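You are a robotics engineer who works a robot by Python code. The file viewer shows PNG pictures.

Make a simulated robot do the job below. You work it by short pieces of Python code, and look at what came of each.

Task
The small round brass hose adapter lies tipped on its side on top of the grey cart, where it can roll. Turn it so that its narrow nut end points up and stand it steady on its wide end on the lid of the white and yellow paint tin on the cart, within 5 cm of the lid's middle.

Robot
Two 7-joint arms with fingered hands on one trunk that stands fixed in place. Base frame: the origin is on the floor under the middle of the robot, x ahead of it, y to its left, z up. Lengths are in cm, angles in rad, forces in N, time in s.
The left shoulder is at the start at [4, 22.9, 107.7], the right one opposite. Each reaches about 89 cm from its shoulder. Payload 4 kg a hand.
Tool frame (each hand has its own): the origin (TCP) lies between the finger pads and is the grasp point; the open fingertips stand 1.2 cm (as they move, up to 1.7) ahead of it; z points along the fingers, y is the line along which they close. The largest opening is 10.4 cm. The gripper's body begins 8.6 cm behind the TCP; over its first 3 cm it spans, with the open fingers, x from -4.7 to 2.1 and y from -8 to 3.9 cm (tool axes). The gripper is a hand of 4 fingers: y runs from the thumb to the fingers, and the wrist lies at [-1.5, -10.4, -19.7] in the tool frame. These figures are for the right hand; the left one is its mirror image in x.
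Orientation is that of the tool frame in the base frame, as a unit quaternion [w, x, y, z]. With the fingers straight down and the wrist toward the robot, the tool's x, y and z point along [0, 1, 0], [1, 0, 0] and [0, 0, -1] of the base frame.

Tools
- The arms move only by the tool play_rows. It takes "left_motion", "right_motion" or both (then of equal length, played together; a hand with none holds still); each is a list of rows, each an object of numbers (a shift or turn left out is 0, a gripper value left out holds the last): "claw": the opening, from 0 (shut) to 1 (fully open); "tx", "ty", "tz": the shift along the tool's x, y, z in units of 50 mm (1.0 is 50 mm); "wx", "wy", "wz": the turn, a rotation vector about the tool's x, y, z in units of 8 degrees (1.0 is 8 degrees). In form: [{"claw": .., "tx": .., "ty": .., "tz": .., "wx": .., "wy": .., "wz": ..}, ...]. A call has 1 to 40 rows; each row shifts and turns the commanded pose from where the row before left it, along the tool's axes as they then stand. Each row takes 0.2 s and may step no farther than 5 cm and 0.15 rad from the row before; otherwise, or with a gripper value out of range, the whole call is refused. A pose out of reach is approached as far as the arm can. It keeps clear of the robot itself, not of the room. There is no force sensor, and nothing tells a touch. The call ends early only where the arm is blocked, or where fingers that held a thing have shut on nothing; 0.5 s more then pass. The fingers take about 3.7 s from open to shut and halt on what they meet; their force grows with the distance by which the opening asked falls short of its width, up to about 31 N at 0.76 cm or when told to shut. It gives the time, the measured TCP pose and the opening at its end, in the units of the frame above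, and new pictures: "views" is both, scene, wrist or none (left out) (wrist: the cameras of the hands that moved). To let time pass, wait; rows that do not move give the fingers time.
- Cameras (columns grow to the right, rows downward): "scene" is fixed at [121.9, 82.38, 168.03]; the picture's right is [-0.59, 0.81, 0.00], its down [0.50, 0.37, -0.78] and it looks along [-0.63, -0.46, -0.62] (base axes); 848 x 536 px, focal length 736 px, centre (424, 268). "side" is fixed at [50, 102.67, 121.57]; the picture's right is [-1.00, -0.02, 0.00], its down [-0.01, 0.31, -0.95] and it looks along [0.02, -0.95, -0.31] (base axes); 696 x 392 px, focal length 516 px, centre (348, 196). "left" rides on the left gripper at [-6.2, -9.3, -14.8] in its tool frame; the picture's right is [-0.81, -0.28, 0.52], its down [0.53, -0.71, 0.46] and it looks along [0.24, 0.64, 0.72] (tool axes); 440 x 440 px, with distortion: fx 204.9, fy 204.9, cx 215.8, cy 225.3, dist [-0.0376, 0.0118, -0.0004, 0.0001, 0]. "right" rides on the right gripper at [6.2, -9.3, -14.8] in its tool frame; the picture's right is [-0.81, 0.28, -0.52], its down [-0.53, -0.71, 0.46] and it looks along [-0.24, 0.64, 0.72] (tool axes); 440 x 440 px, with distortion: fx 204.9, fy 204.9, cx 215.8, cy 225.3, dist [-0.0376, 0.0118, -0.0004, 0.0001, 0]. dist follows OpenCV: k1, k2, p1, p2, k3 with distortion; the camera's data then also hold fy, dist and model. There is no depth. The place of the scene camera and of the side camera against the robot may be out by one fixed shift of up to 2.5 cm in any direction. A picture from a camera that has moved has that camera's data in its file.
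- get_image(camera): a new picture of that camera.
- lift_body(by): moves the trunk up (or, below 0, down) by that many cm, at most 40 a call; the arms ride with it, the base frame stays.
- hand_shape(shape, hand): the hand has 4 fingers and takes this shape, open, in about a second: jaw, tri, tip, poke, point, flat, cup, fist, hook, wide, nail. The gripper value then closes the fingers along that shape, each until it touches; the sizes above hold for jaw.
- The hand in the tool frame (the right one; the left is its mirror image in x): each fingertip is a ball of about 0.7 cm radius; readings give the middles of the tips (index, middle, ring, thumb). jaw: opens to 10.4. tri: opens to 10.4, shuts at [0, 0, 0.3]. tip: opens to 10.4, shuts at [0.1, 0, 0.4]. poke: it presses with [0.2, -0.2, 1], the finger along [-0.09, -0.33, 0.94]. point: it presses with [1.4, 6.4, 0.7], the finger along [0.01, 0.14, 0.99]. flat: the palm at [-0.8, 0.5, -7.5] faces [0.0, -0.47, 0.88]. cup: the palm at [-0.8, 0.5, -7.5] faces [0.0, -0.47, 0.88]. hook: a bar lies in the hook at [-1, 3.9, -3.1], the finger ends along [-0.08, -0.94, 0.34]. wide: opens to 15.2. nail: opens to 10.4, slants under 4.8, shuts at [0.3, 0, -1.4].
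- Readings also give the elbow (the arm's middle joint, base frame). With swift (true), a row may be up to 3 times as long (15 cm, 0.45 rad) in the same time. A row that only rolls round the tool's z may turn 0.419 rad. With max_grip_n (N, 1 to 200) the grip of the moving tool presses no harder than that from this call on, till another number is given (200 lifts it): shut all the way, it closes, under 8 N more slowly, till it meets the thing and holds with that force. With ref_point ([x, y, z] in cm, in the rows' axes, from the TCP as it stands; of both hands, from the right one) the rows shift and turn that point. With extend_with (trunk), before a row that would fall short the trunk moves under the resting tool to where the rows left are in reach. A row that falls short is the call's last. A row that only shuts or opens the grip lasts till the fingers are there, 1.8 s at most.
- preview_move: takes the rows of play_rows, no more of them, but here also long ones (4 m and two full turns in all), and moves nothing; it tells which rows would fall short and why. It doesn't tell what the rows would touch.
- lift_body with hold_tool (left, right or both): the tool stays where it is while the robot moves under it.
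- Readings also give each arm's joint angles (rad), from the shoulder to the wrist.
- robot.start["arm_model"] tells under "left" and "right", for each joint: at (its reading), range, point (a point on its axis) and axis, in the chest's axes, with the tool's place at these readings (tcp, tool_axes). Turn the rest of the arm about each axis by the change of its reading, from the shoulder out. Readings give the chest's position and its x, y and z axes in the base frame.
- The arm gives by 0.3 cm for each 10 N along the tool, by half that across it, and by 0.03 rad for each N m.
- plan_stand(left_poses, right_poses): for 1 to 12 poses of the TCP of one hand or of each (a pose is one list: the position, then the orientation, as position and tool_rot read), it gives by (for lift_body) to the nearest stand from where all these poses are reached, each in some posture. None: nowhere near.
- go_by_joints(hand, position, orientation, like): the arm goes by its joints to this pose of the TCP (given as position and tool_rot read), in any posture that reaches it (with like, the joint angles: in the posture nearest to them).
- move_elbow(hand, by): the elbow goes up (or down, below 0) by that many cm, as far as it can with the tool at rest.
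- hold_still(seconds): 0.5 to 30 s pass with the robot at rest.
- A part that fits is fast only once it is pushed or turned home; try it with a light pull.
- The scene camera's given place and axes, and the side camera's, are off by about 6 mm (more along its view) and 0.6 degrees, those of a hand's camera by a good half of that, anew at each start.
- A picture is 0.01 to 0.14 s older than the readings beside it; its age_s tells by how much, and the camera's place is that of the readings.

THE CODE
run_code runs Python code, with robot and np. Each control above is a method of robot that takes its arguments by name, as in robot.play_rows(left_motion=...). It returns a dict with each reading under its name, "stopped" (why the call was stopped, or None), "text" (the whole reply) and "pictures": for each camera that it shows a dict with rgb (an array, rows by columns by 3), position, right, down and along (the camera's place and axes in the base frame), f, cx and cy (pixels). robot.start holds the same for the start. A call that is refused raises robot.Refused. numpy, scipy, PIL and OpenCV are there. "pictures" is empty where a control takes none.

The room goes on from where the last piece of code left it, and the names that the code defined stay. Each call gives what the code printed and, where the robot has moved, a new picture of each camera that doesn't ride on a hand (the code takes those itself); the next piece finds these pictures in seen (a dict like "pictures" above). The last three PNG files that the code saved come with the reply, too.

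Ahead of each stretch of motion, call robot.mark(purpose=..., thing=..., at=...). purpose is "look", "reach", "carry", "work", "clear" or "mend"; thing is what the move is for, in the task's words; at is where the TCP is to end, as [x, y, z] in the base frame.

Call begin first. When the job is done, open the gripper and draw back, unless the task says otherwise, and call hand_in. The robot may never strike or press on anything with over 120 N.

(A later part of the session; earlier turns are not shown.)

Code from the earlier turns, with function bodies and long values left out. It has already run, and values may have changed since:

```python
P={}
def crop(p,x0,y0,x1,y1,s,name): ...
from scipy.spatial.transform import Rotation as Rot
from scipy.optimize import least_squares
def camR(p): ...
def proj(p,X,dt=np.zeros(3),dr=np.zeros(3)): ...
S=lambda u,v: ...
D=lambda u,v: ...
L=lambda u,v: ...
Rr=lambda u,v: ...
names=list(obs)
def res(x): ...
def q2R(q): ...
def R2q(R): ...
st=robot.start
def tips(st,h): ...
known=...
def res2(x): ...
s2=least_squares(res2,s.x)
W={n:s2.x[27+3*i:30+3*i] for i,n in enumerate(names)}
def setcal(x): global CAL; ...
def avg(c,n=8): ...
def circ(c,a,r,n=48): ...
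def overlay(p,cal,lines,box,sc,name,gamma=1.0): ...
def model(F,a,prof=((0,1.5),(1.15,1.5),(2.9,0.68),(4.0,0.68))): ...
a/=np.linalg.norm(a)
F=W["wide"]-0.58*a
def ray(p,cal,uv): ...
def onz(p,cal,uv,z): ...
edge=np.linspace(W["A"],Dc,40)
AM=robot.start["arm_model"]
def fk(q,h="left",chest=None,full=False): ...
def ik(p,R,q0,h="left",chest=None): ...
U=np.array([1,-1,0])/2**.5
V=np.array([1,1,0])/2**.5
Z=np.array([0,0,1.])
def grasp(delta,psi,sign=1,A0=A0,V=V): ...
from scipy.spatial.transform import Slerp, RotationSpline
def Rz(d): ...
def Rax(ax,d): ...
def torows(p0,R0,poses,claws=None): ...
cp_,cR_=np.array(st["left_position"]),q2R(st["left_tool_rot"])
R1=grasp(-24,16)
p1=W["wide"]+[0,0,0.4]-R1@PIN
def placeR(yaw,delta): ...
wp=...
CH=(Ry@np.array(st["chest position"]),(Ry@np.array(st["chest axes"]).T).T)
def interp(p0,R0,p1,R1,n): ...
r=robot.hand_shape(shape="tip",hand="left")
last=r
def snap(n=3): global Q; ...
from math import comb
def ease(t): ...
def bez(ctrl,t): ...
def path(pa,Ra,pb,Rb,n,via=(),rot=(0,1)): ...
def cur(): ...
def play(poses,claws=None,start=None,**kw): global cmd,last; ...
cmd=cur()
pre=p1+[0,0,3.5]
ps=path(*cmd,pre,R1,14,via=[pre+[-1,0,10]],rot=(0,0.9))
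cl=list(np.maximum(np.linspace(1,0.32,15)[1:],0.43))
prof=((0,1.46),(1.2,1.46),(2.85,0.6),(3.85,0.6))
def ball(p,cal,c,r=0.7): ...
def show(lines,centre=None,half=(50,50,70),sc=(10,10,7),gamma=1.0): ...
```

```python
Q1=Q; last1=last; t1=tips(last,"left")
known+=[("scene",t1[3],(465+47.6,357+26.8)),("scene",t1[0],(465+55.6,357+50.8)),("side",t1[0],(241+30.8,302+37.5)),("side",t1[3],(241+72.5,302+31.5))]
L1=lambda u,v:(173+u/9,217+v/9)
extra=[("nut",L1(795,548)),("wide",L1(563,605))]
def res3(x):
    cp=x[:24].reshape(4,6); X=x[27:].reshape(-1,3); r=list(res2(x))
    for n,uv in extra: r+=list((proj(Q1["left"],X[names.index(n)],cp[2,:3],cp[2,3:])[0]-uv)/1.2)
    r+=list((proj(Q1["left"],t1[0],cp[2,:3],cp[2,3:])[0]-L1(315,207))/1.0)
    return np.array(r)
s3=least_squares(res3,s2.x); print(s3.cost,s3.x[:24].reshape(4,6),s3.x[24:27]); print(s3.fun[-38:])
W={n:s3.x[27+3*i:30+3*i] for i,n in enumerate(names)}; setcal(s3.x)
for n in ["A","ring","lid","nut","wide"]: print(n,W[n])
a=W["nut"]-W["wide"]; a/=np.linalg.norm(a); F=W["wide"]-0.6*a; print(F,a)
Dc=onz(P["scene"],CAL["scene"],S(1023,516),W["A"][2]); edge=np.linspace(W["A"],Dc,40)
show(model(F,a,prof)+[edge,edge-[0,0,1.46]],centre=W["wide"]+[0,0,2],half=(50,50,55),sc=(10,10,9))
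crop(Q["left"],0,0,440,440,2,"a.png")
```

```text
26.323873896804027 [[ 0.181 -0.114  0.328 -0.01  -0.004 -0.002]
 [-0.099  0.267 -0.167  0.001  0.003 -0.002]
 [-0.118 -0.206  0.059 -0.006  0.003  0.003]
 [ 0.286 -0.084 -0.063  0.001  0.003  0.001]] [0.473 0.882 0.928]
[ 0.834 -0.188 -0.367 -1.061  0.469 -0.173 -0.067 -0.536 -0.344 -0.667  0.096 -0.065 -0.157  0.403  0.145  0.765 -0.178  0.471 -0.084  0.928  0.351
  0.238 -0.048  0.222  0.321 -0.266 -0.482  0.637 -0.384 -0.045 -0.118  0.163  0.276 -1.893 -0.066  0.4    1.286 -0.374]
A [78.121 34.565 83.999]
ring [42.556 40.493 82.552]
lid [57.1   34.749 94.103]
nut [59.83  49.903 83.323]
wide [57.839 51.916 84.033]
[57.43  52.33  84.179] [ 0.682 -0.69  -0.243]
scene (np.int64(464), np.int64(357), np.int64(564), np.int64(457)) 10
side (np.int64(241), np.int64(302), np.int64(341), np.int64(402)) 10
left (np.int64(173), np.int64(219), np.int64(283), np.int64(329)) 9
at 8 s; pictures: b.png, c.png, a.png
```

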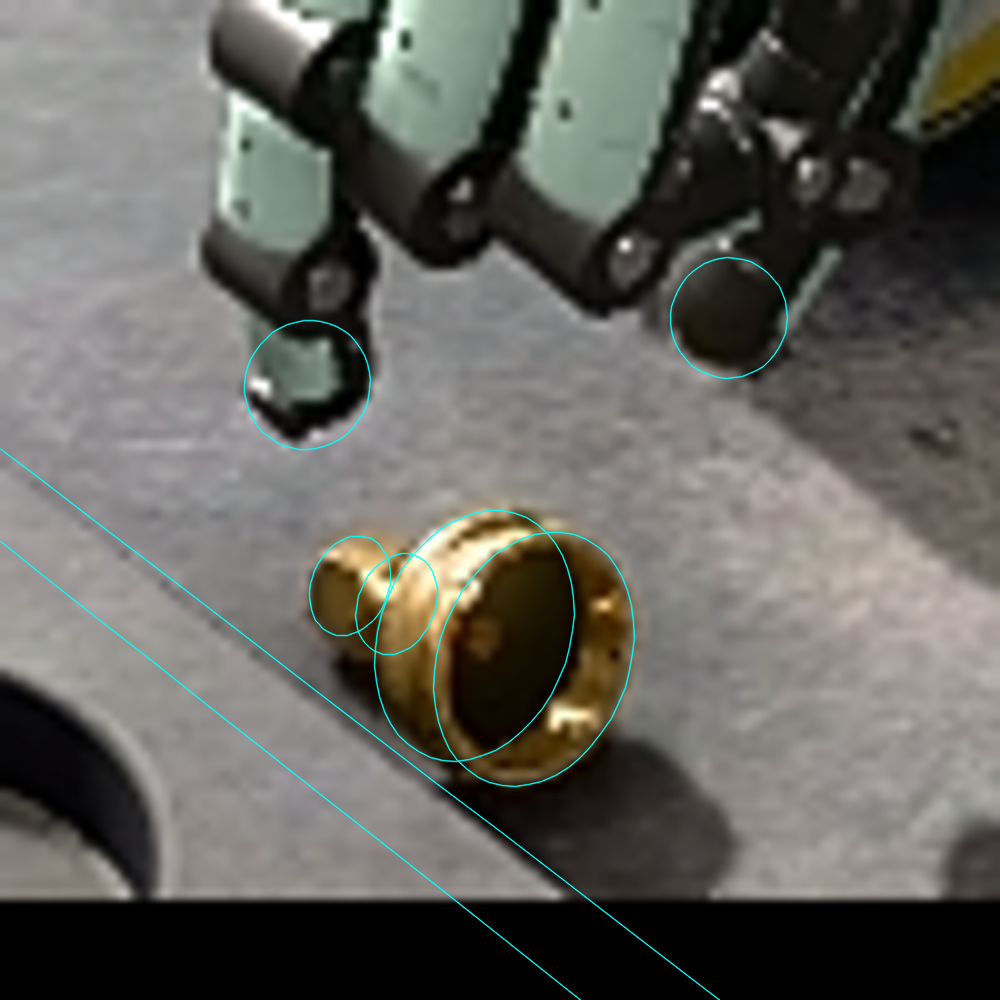

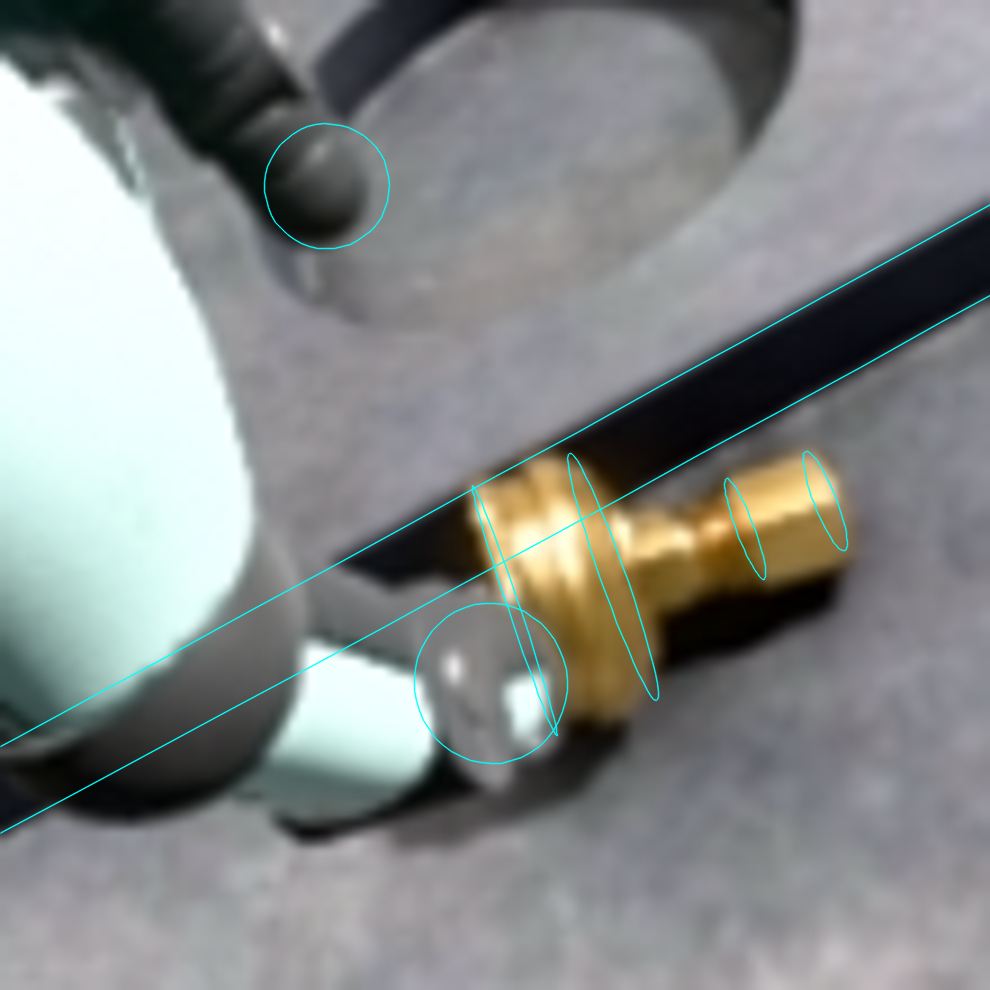

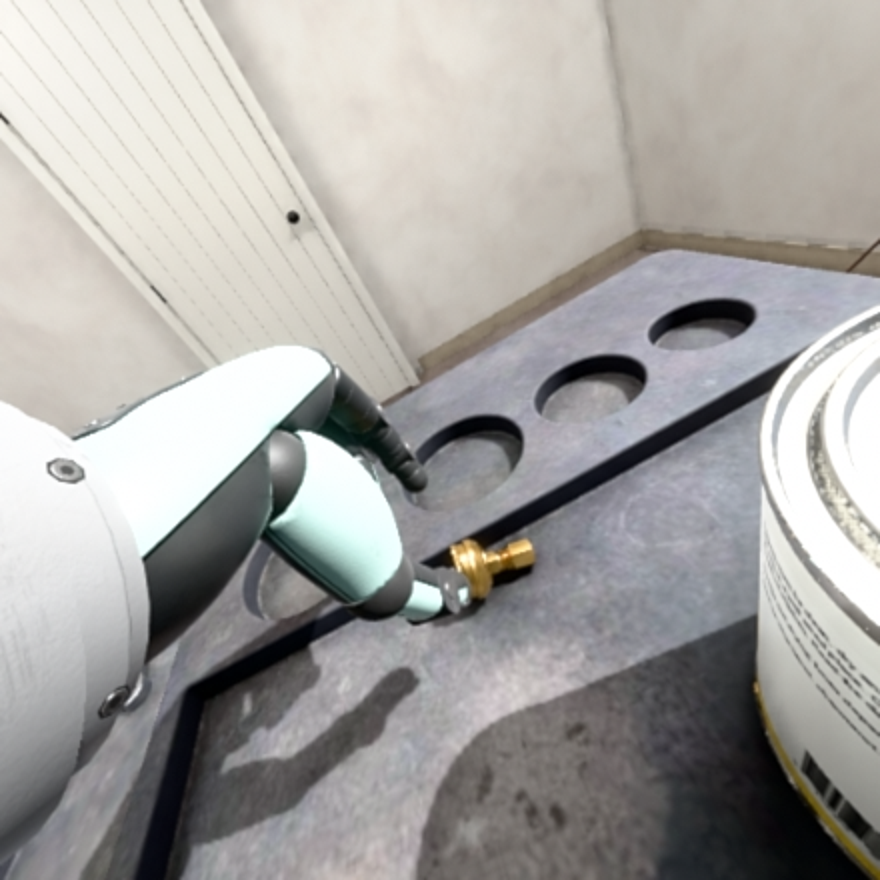

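```python
FLOOR=82.55; LEDGE=84.0
PIN=np.array([0.0,-0.085,0.4])
mid=W["wide"]-0.11*V+[0,0,0.24]+0.08*U
p1=mid-R1@PIN
err=cur()[0]-cmd[0]
robot.mark(purpose="reach",thing="brass hose adapter",at=[float(v) for v in p1])
play(path(*cmd,p1-err,R1,6),[0.43,0.42,0.41,0.39,0.39,0.39])
print(p1,mid)
snap()
show(model(F,a,prof)[:0]+[edge],centre=W["wide"],half=(40,45,50),sc=(12,11,10))
```

```text
stopped None t 9.5 pos [57.79 51.89 84.88] err [-0.119 -0.024  0.223] roterr [-0.001  0.047 -0.327] w 4.02
 tips [0.02, 2.72, 0.41] [-0.04, -2.86, 0.35] base [59.891 53.634 85.213] [55.832 50.078 83.79 ]
 q [0.124, 0.637, 0.026, 1.593, 0.096, -0.934, 0.883] elbow [10.21, 43.59, 98.63]
[57.757 51.816 84.676] [57.818 51.782 84.273]
scene (np.int64(473), np.int64(376), np.int64(553), np.int64(456)) 12
side (np.int64(247), np.int64(322), np.int64(337), np.int64(412)) 11
left (np.int64(168), np.int64(218), np.int64(268), np.int64(318)) 10
at 9 s; pictures: scene, side, a.png, b.png, c.png
```

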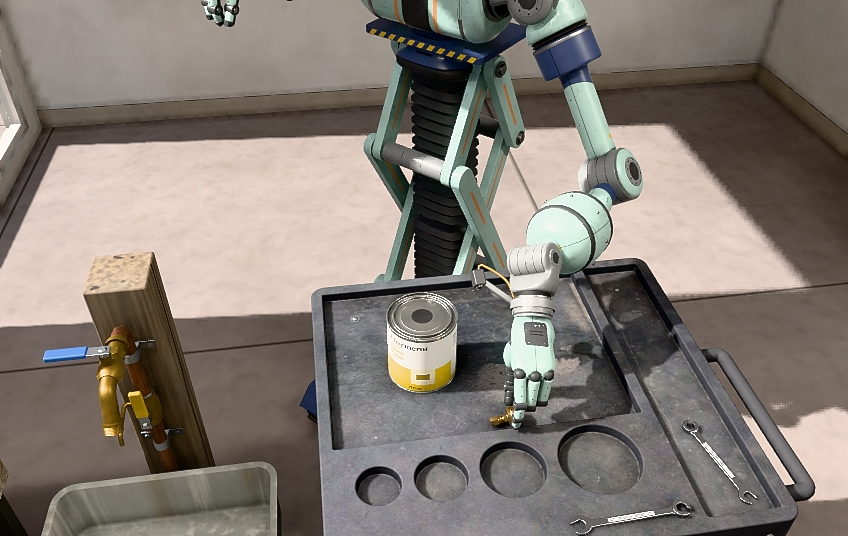

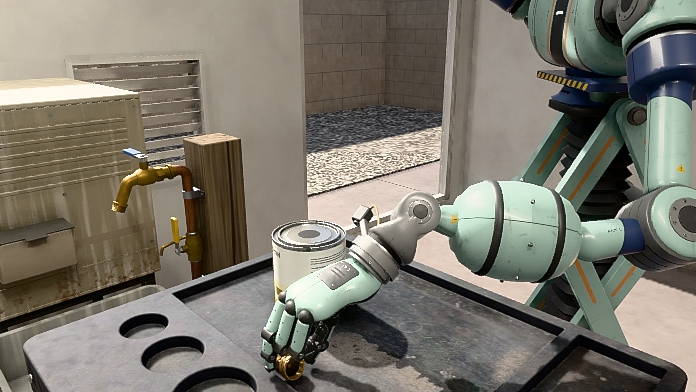

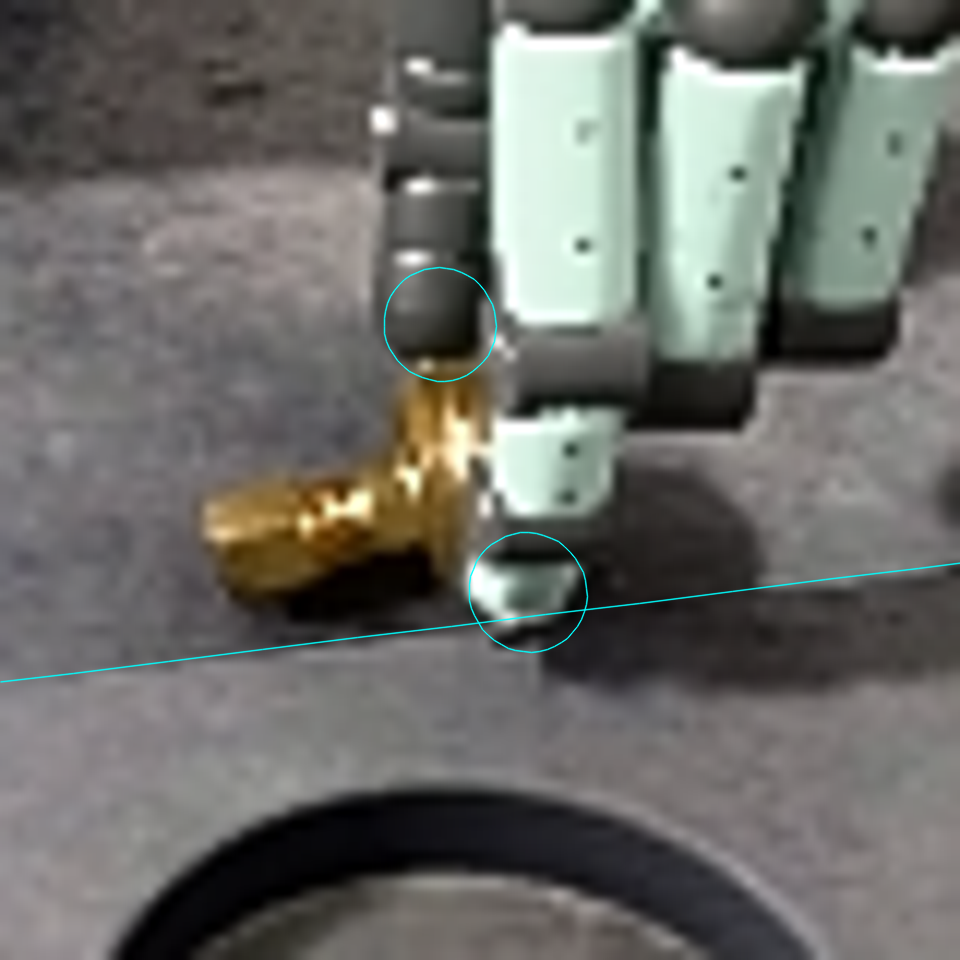

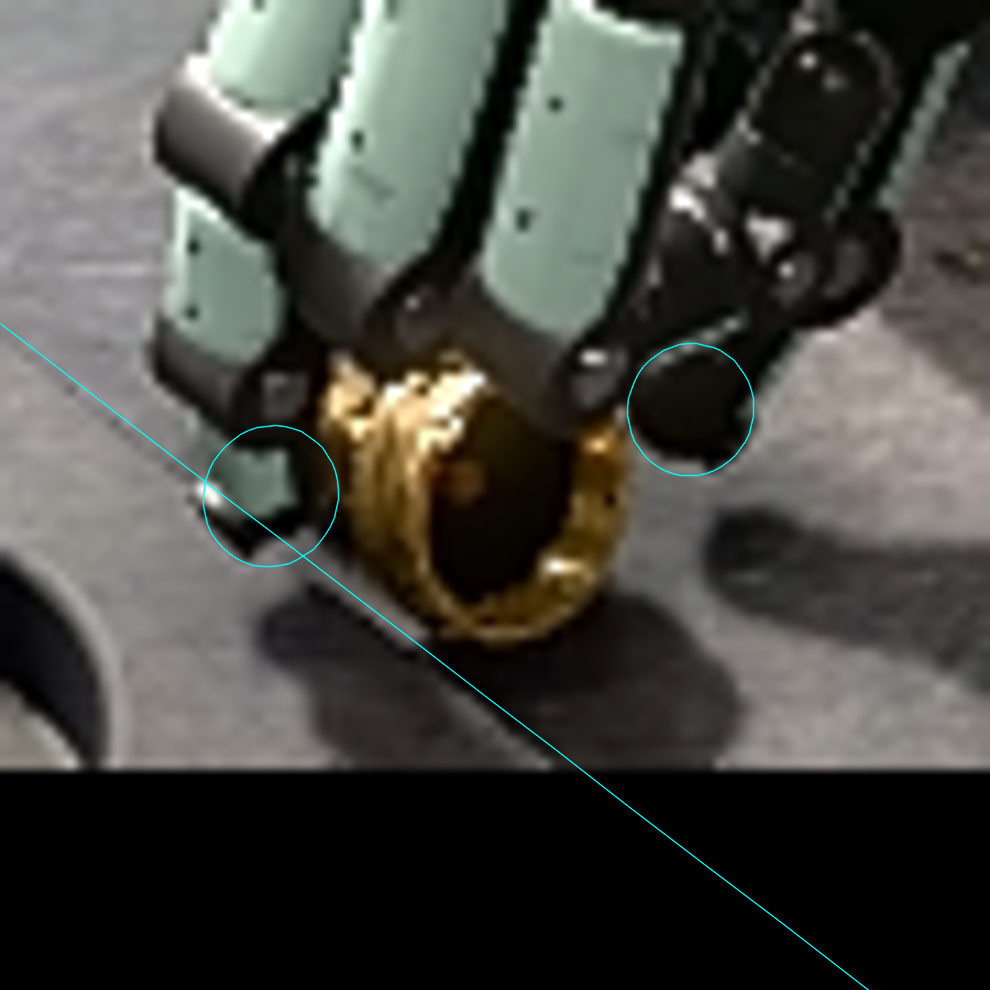

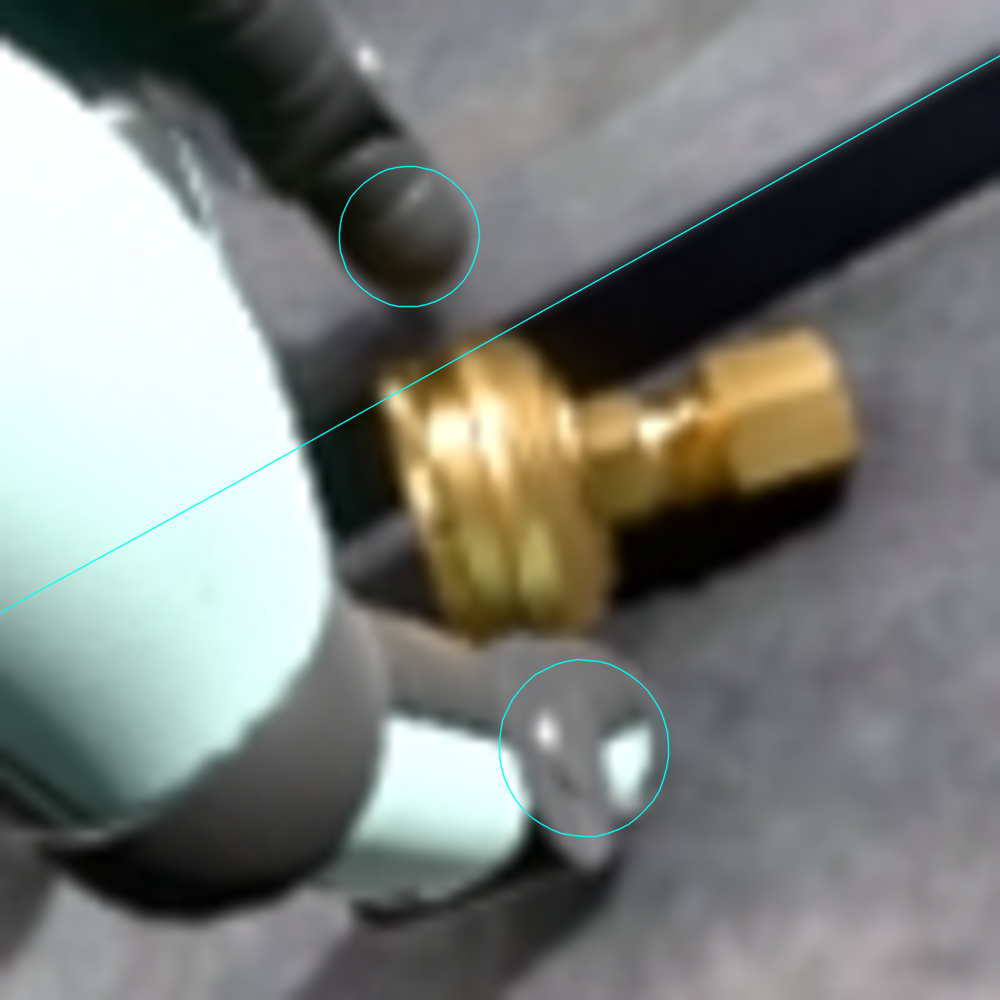

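```python
pg=cmd[0]+[0,0,-0.2]
play([(pg,R1)]*3,[0.36,0,0],max_grip_n=6)
snap()
show([edge],centre=W["wide"],half=(40,45,50),sc=(12,11,10))
```

```text
stopped None t 11.1 pos [57.83 51.82 84.56] err [-0.079 -0.094  0.103] roterr [-0.001  0.047 -0.327] w 2.71
 tips [-0.01, 1.74, 0.4] [-0.01, -2.17, 0.26] base [59.23  52.925 84.646] [56.33  50.461 83.735]
 q [0.122, 0.634, 0.026, 1.59, 0.093, -0.929, 0.885] elbow [10.38, 43.19, 98.75]
scene (np.int64(473), np.int64(376), np.int64(553), np.int64(456)) 12
side (np.int64(247), np.int64(322), np.int64(337), np.int64(412)) 11
left (np.int64(168), np.int64(216), np.int64(268), np.int64(316)) 10
at 11 s; pictures: scene, side, a.png, b.png, c.png
```

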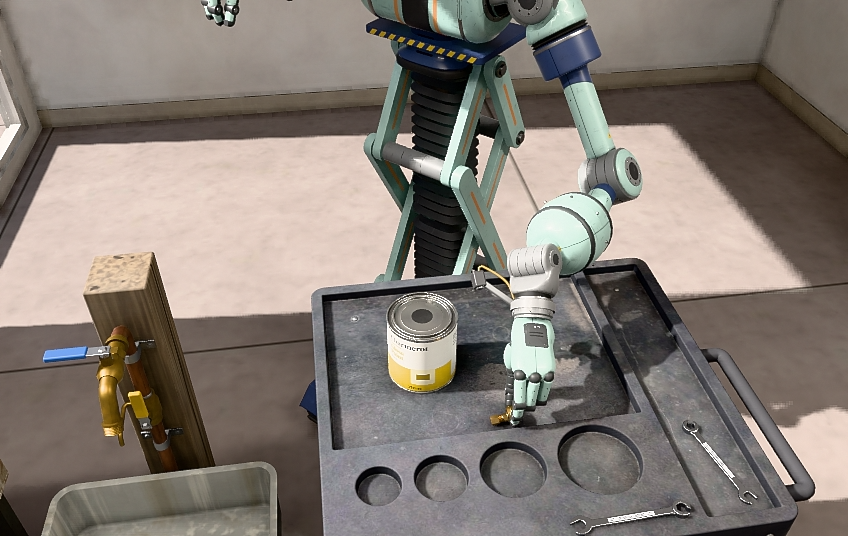

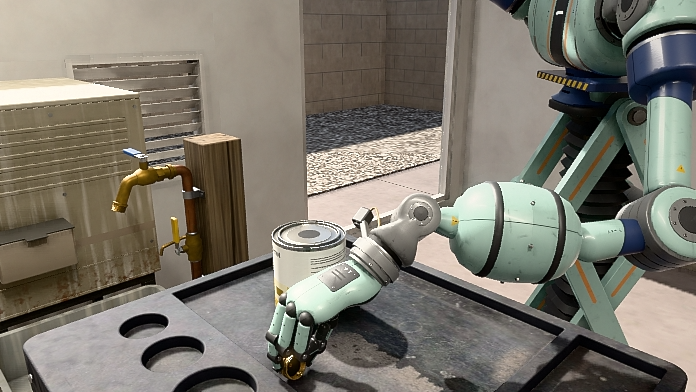

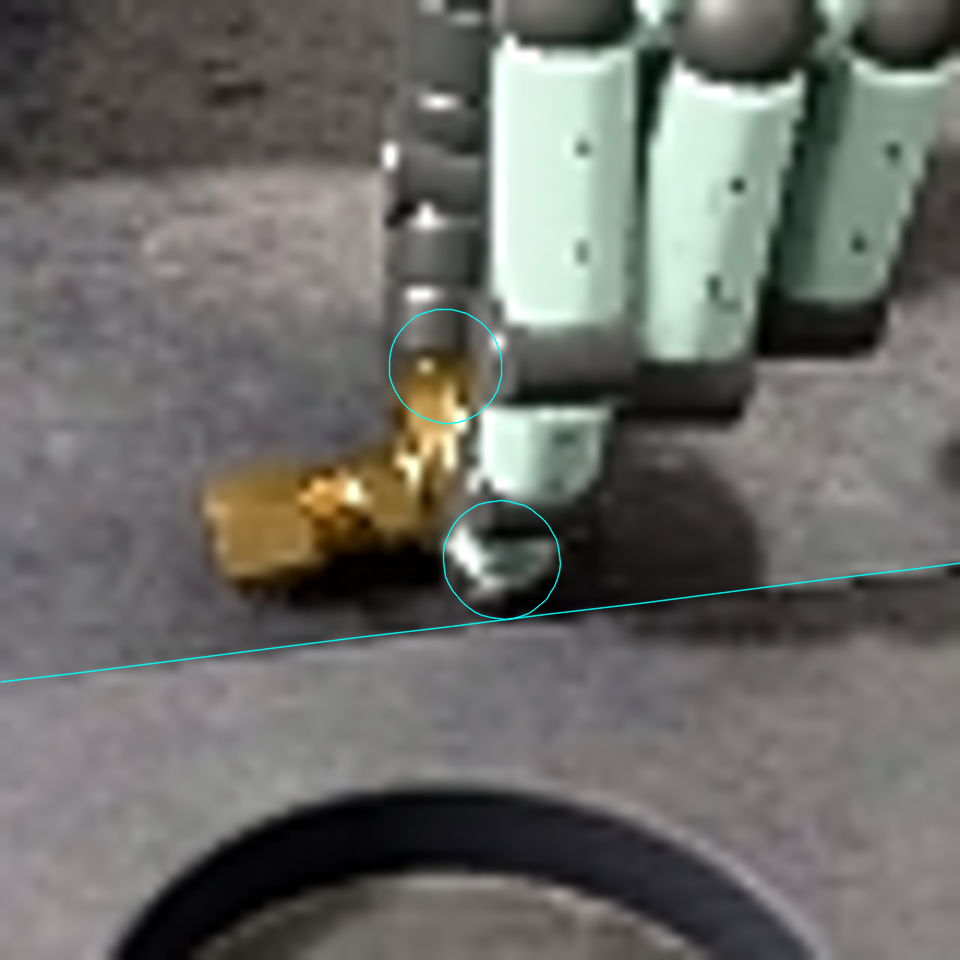

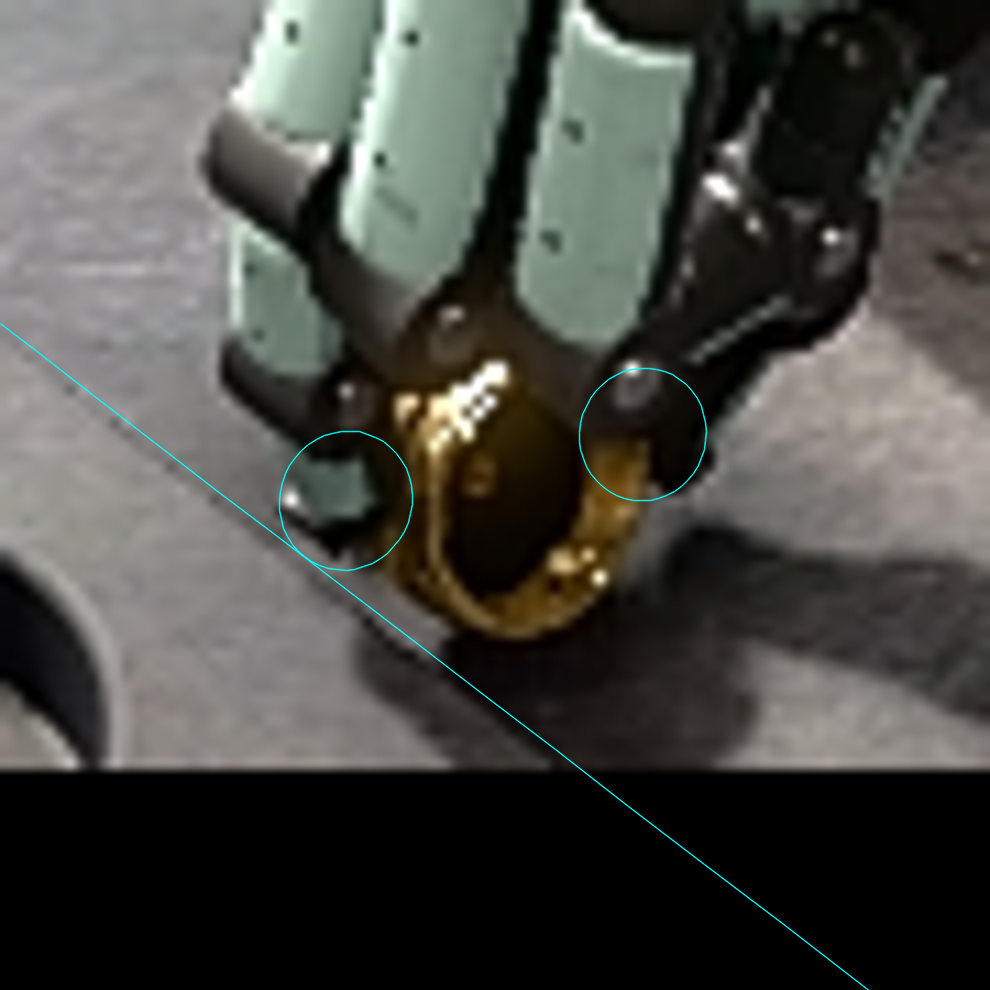

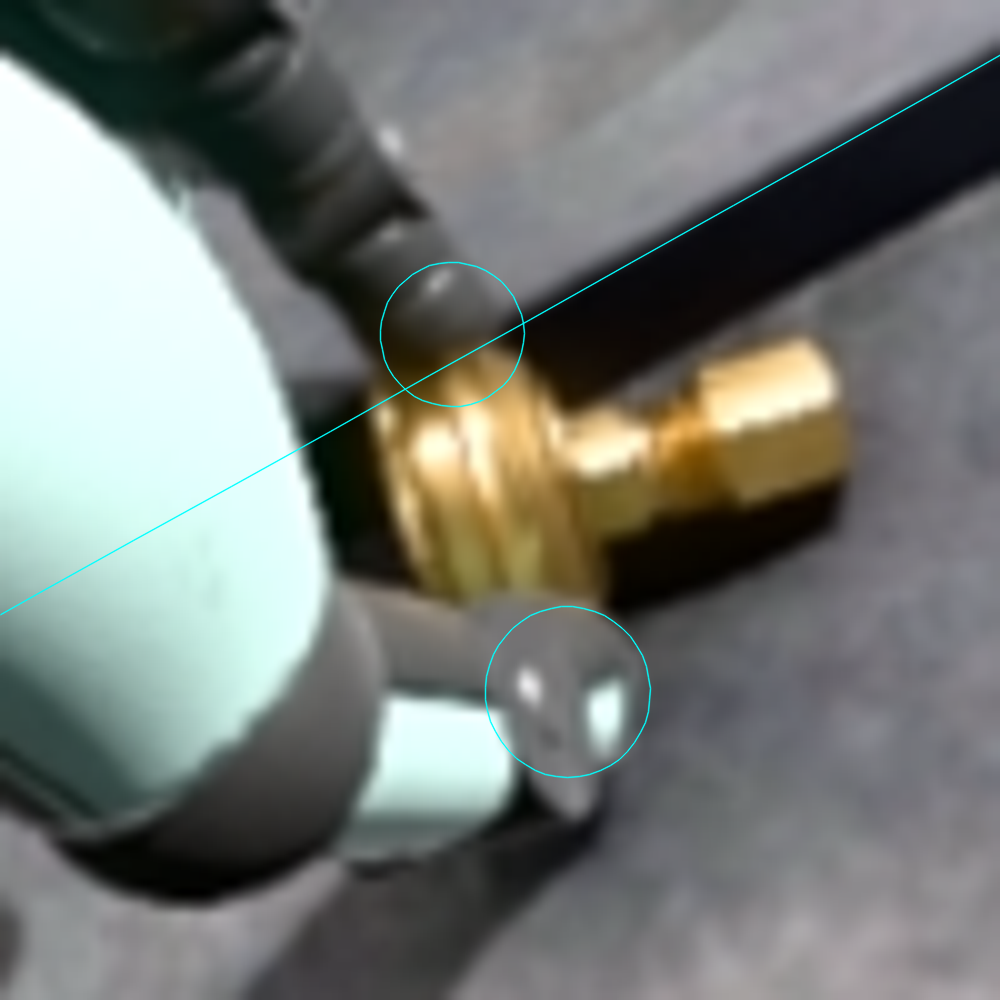

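```python
yaw=-25
Wnow=W["wide"]-0.2*V
Wb=np.array([47.5,53.0,W["wide"][2]])
pb=Wb+Rz(yaw)@(cmd[0]-Wnow)+[0,0,0.03]; Rb=Rz(yaw)@R1
robot.mark(purpose="carry",thing="brass hose adapter",at=[float(v) for v in pb])
play(path(*cmd,pb,Rb,12,via=[cmd[0]+[-0.7,-0.4,1.4],pb+[0.5,0,1.4]],rot=(0.1,0.85)))
snap()
ab=Rz(yaw)@a; Fb=Wb-0.6*ab
show(model(Fb,ab,prof),centre=Wb,half=(40,45,50),sc=(12,11,10))
```

```text
stopped stopped in row 9 (left hand): the held thing left the tool; the commanded pose is now the measured one t 13.1 pos [49.27 52.89 85.59] err [ 1.519 -0.147  1.103] roterr [ 0.163 -0.338  3.021] w 1.33
 tips [-0.1, 1.33, 0.46] [-0.01, -1.54, 0.32] base [50.649 53.182 85.533] [47.971 52.376 84.866]
 q [-0.333, 0.976, 0.15, 1.742, 0.618, -0.548, 0.639] elbow [0.47, 51.64, 106.97]
scene (np.int64(514), np.int64(337), np.int64(594), np.int64(417)) 12
side (np.int64(334), np.int64(329), np.int64(424), np.int64(419)) 11
left (np.int64(168), np.int64(241), np.int64(268), np.int64(341)) 10
at 13 s; pictures: scene, side, a.png, b.png, c.png
```

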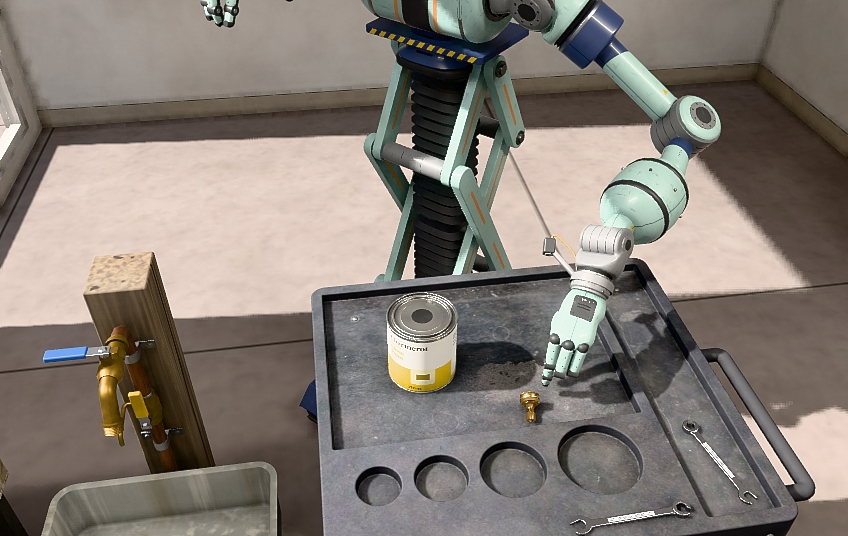

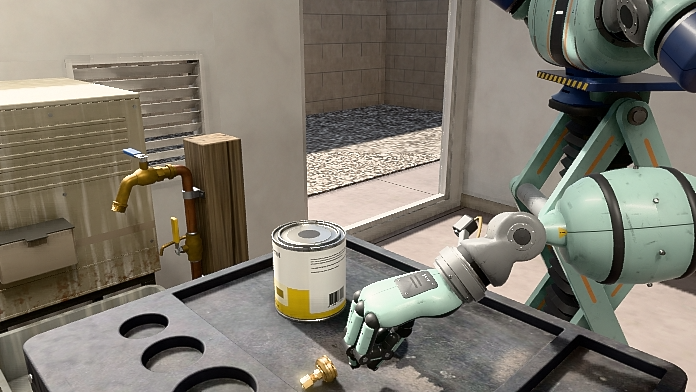

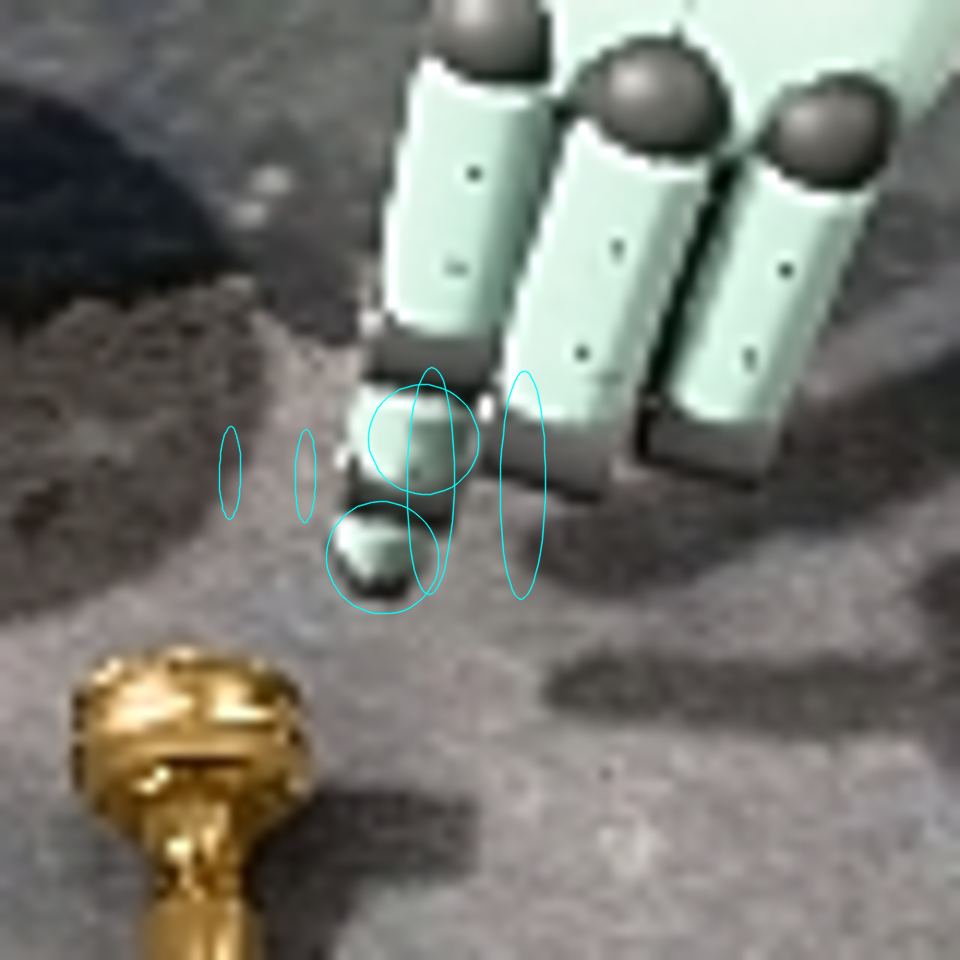

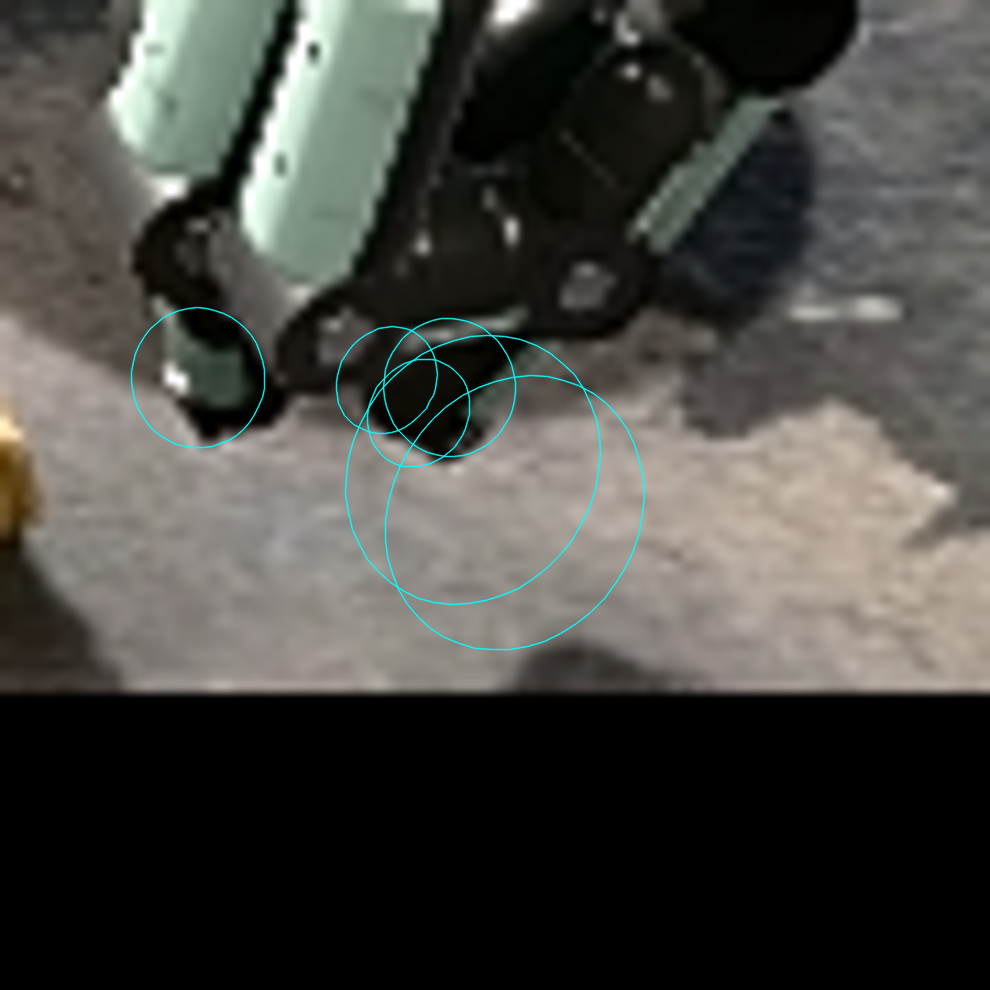

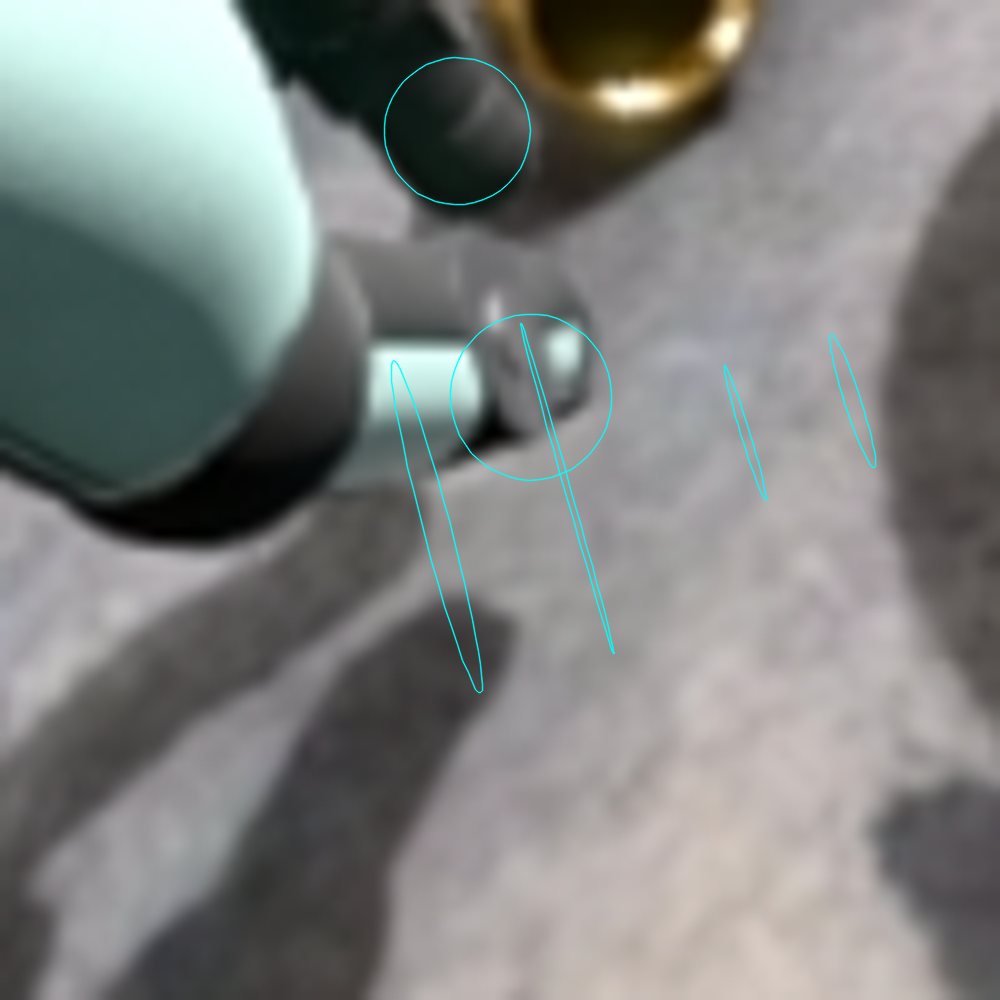

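```python
import time
Qo=Q
time.sleep(1.0)
r=robot.get_image(camera="left"); print(r["text"])
snap(4)
for c in Q: print(c,np.abs(Q[c]["rgb"].astype(int)-Qo[c]["rgb"]).max())
crop(Q["scene"],500,375,570,435,14,"a.png")
crop(Q["side"],285,340,365,392,13,"b.png")
crop(Q["left"],190,180,280,290,9,"c.png")
```

```text
taken
scene 125
side 3
left 10
at 13 s; pictures: a.png, b.png, c.png
```

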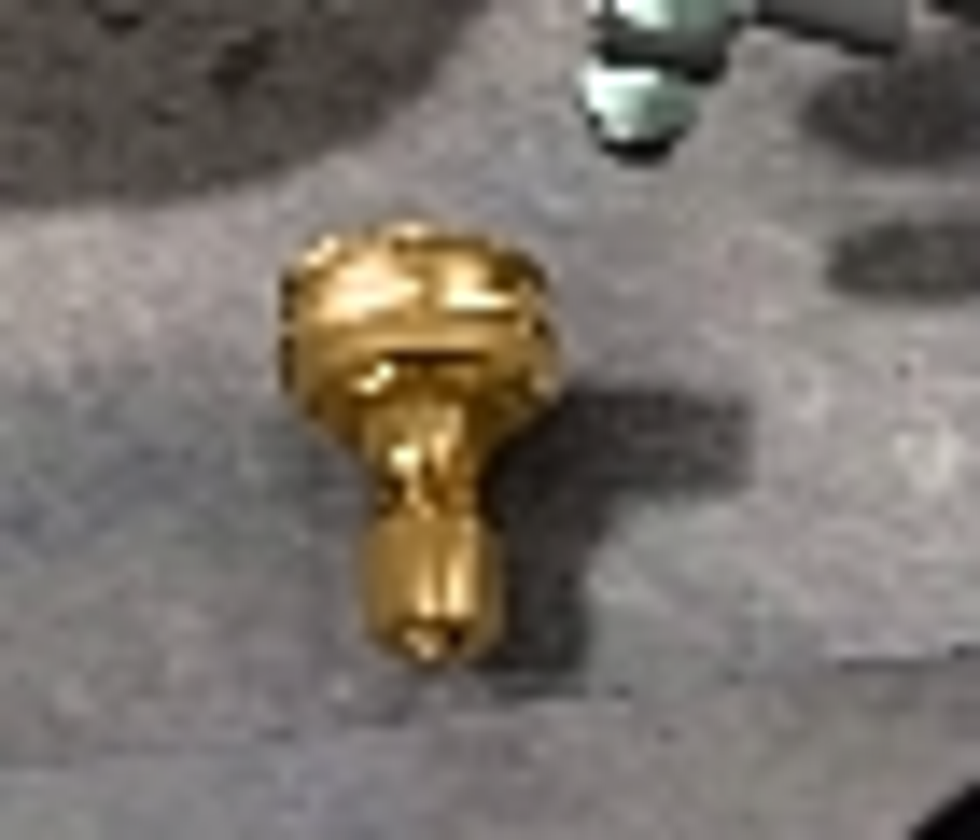

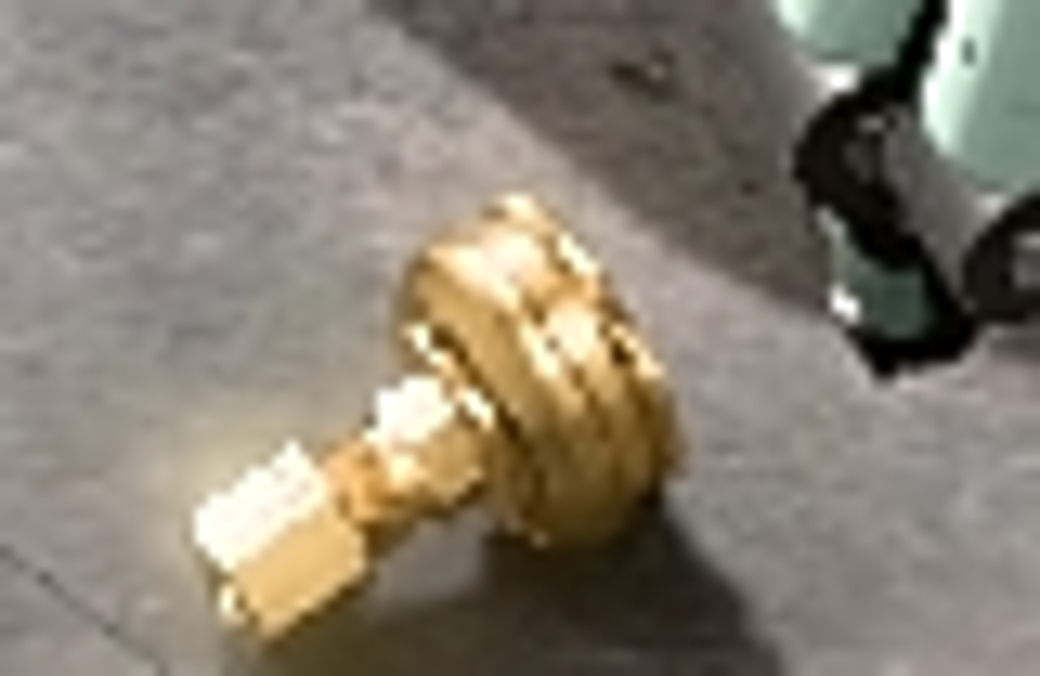

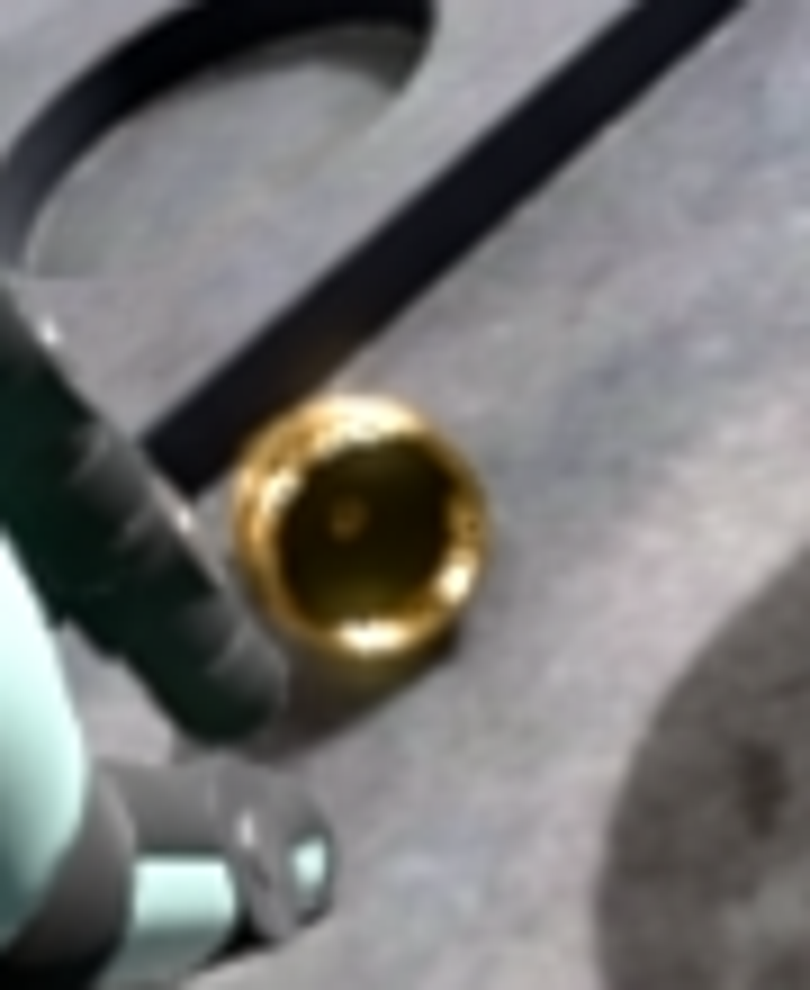

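```python
def tri(o):
    f=lambda X:np.concatenate([proj(Q[c],X,*CAL[c])[0]-uv for c,uv in o.items()])
    s=least_squares(f,[52,52,84]); return s.x,s.fun
Wn,e1=tri(dict(scene=(500+418/14,375+335/14),side=(285+540/13,340+375/13),left=(190+362/9,180+525/9)))
Nn,e2=tri(dict(scene=(500+432/14,375+585/14),side=(285+280/13,340+543/13)))
an=(Nn-Wn); print(Wn,e1,Nn,e2,np.linalg.norm(an)); an/=np.linalg.norm(an); print(an,np.degrees(np.arctan2(an[1],an[0])),np.degrees(np.arcsin(an[2])))
print("wall dist",(W["A"]-Nn)@V,(W["A"]-Wn)@V)
CH2=(CH[0]+[0.24,0,18],CH[1]); print(fk(last["left_joint angles"],chest=CH2)[0],cur()[0])
Vn=np.cross(Z,an); Vn/=np.linalg.norm(Vn)
rng=np.random.default_rng(0); rg=np.array(AM["left"]["range"])
for sign in (1,-1):
  for delta in (-30,-14,0,15):
    for psi in (0,15,30):
        R=grasp(delta,psi,sign,an,Vn); p=Nn
        q,e=ik(p,R,np.array(last["left_joint angles"]),chest=CH2)
        print(sign,delta,psi,robot.plan_stand(left_poses=[list(map(float,p))+R2q(R)])["text"],q,round(e,2),"cam",p+R@[-6.2,-9.3,-14.8],"wrist",p+R@[1.5,-10.4,-19.7])
```

```text
[53.689 52.314 84.174] [ 0.108  0.299 -0.348 -0.643 -0.059  0.589] [55.899 53.815 83.381] [-0.023 -0.203 -0.093  0.123] 2.7859366082775723
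[ 0.793  0.539 -0.284] 34.19504299503748 -16.524092119137855
wall dist 2.10180907059539 4.725335222861914
[49.276 52.953 85.461] [49.27 52.89 85.59]
1 -30 0 by: -20.0 [ 0.592  0.416 -0.065  1.116 -0.302 -1.783  1.997] 0.0 cam [63.26  47.573 99.219] wrist [ 56.74   41.813 102.189]
1 -30 15 by: -20.0 [ 0.628  0.388 -0.2    1.012 -0.479 -1.785  1.979] 0.0 cam [64.703 43.956 96.391] wrist [58.149 38.095 99.076]
1 -30 30 by: -30.0 [ 0.667  0.362 -0.352  0.871 -0.622 -1.782  1.981] 0.0 cam [65.437 40.936 92.716] wrist [58.803 35.039 95.109]
1 -14 0 by: -20.0 [ 0.833  0.444 -0.195  0.735 -0.151 -1.826  1.876] 0.0 cam [66.788 49.97  97.894] wrist [ 61.222  44.858 103.128]
1 -14 15 by: -20.0 [ 0.91   0.376 -0.358  0.547 -0.3   -1.795  1.904] 0.0 cam [68.223 46.366 95.068] wrist [62.967 40.604 99.935]
1 -14 30 by: -30.0 [ 1.035  0.264 -0.609  0.187 -0.342 -1.689  1.987] 0.51 cam [68.95  43.358 91.399] wrist [63.894 37.023 95.735]
1 0 0 by: None [ 1.129  0.402 -0.376  0.185 -0.029 -1.703  1.763] 1.65 cam [69.523 51.829 95.807] wrist [ 65.189  47.553 102.694]
1 0 15 by: None [ 1.098  0.33  -0.416  0.185 -0.235 -1.748  1.801] 2.73 cam [70.813 48.457 93.016] wrist [67.064 43.092 99.47 ]
1 0 30 by: None [ 1.052  0.273 -0.492  0.185 -0.398 -1.797  1.825] 4.06 cam [71.422 45.678 89.448] wrist [68.097 39.306 95.179]
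1 15 0 by: None [ 1.134  0.42  -0.446  0.185  0.066 -1.828  1.619] 5.74 cam [71.897 53.442 92.756] wrist [ 69.206  50.283 100.958]
1 15 15 by: None [ 1.099  0.332 -0.253  0.185 -0.368 -1.867  1.636] 6.76 cam [72.897 50.533 90.033] wrist [71.042 45.883 97.744]
1 15 30 by: None [ 1.056  0.275 -0.308  0.185 -0.546 -1.911  1.661] 8.03 cam [73.269 48.209 86.668] wrist [72.044 42.158 93.479]
-1 -30 0 by: -20.0 [ 0.45   0.787 -0.015  1.014  1.315 -1.262 -1.521] 0.0 cam [42.832 56.18  96.329] wrist [ 47.463  60.657 102.889]
-1 -30 15 by: -20.0 [ 0.544  0.813 -0.213  1.058  1.144 -1.308 -1.423] 0.0 cam [44.912 54.17  98.319] wrist [ 50.743  56.884 104.887]
-1 -30 30 by: -20.0 [ 0.647  0.79  -0.38   1.062  0.949 -1.394 -1.368] 0.0 cam [47.051 51.666 99.539] wrist [ 53.913  52.588 105.586]
-1 -14 0 by: None [ 0.857  0.681  0.036  0.447  1.052 -1.513 -1.649] 0.01 cam [46.088 58.392 98.44 ] wrist [ 52.011  63.747 102.996]
-1 -14 15 by: None [ 0.878  0.662 -0.153  0.547  0.935 -1.527 -1.533] 0.01 cam [ 48.6    55.692 100.328] wrist [ 55.52   59.608 104.941]
-1 -14 30 by: None [ 0.939  0.61  -0.302  0.542  0.755 -1.549 -1.473] 0.01 cam [ 51.091  52.511 101.246] wrist [ 58.877  54.953 105.48 ]
-1 0 0 by: None [ 1.031  0.66   0.093  0.185  0.867 -1.589 -1.631] 3.37 cam [49.237 60.532 99.334] wrist [ 55.878  66.374 101.841]
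-1 0 15 by: None [ 1.093  0.603 -0.049  0.185  0.705 -1.572 -1.559] 2.99 cam [ 52.016  57.406 101.158] wrist [ 59.418  62.187 103.778]
-1 0 30 by: None [ 1.128  0.534 -0.174  0.185  0.541 -1.568 -1.483] 3.02 cam [ 54.724  53.807 101.891] wrist [ 62.799  57.484 104.296]
-1 15 0 by: None [ 1.03   0.673 -0.101  0.184  1.059 -1.698 -1.475] 7.51 cam [52.701 62.886 99.239] wrist [59.631 68.924 99.39 ]
-1 15 15 by: None [-1.122  2.201  0.24   1.214  2.832 -0.959 -1.314] 15.16 cam [ 55.631  59.518 101.027] wrist [ 63.025  64.97  101.361]
-1 15 30 by: None [-1.122  2.368  0.11   1.208  2.832 -0.954 -1.249] 15.07 cam [ 58.462  55.682 101.655] wrist [ 66.288  60.495 101.981]
at 13 s; pictures: scene, side
```

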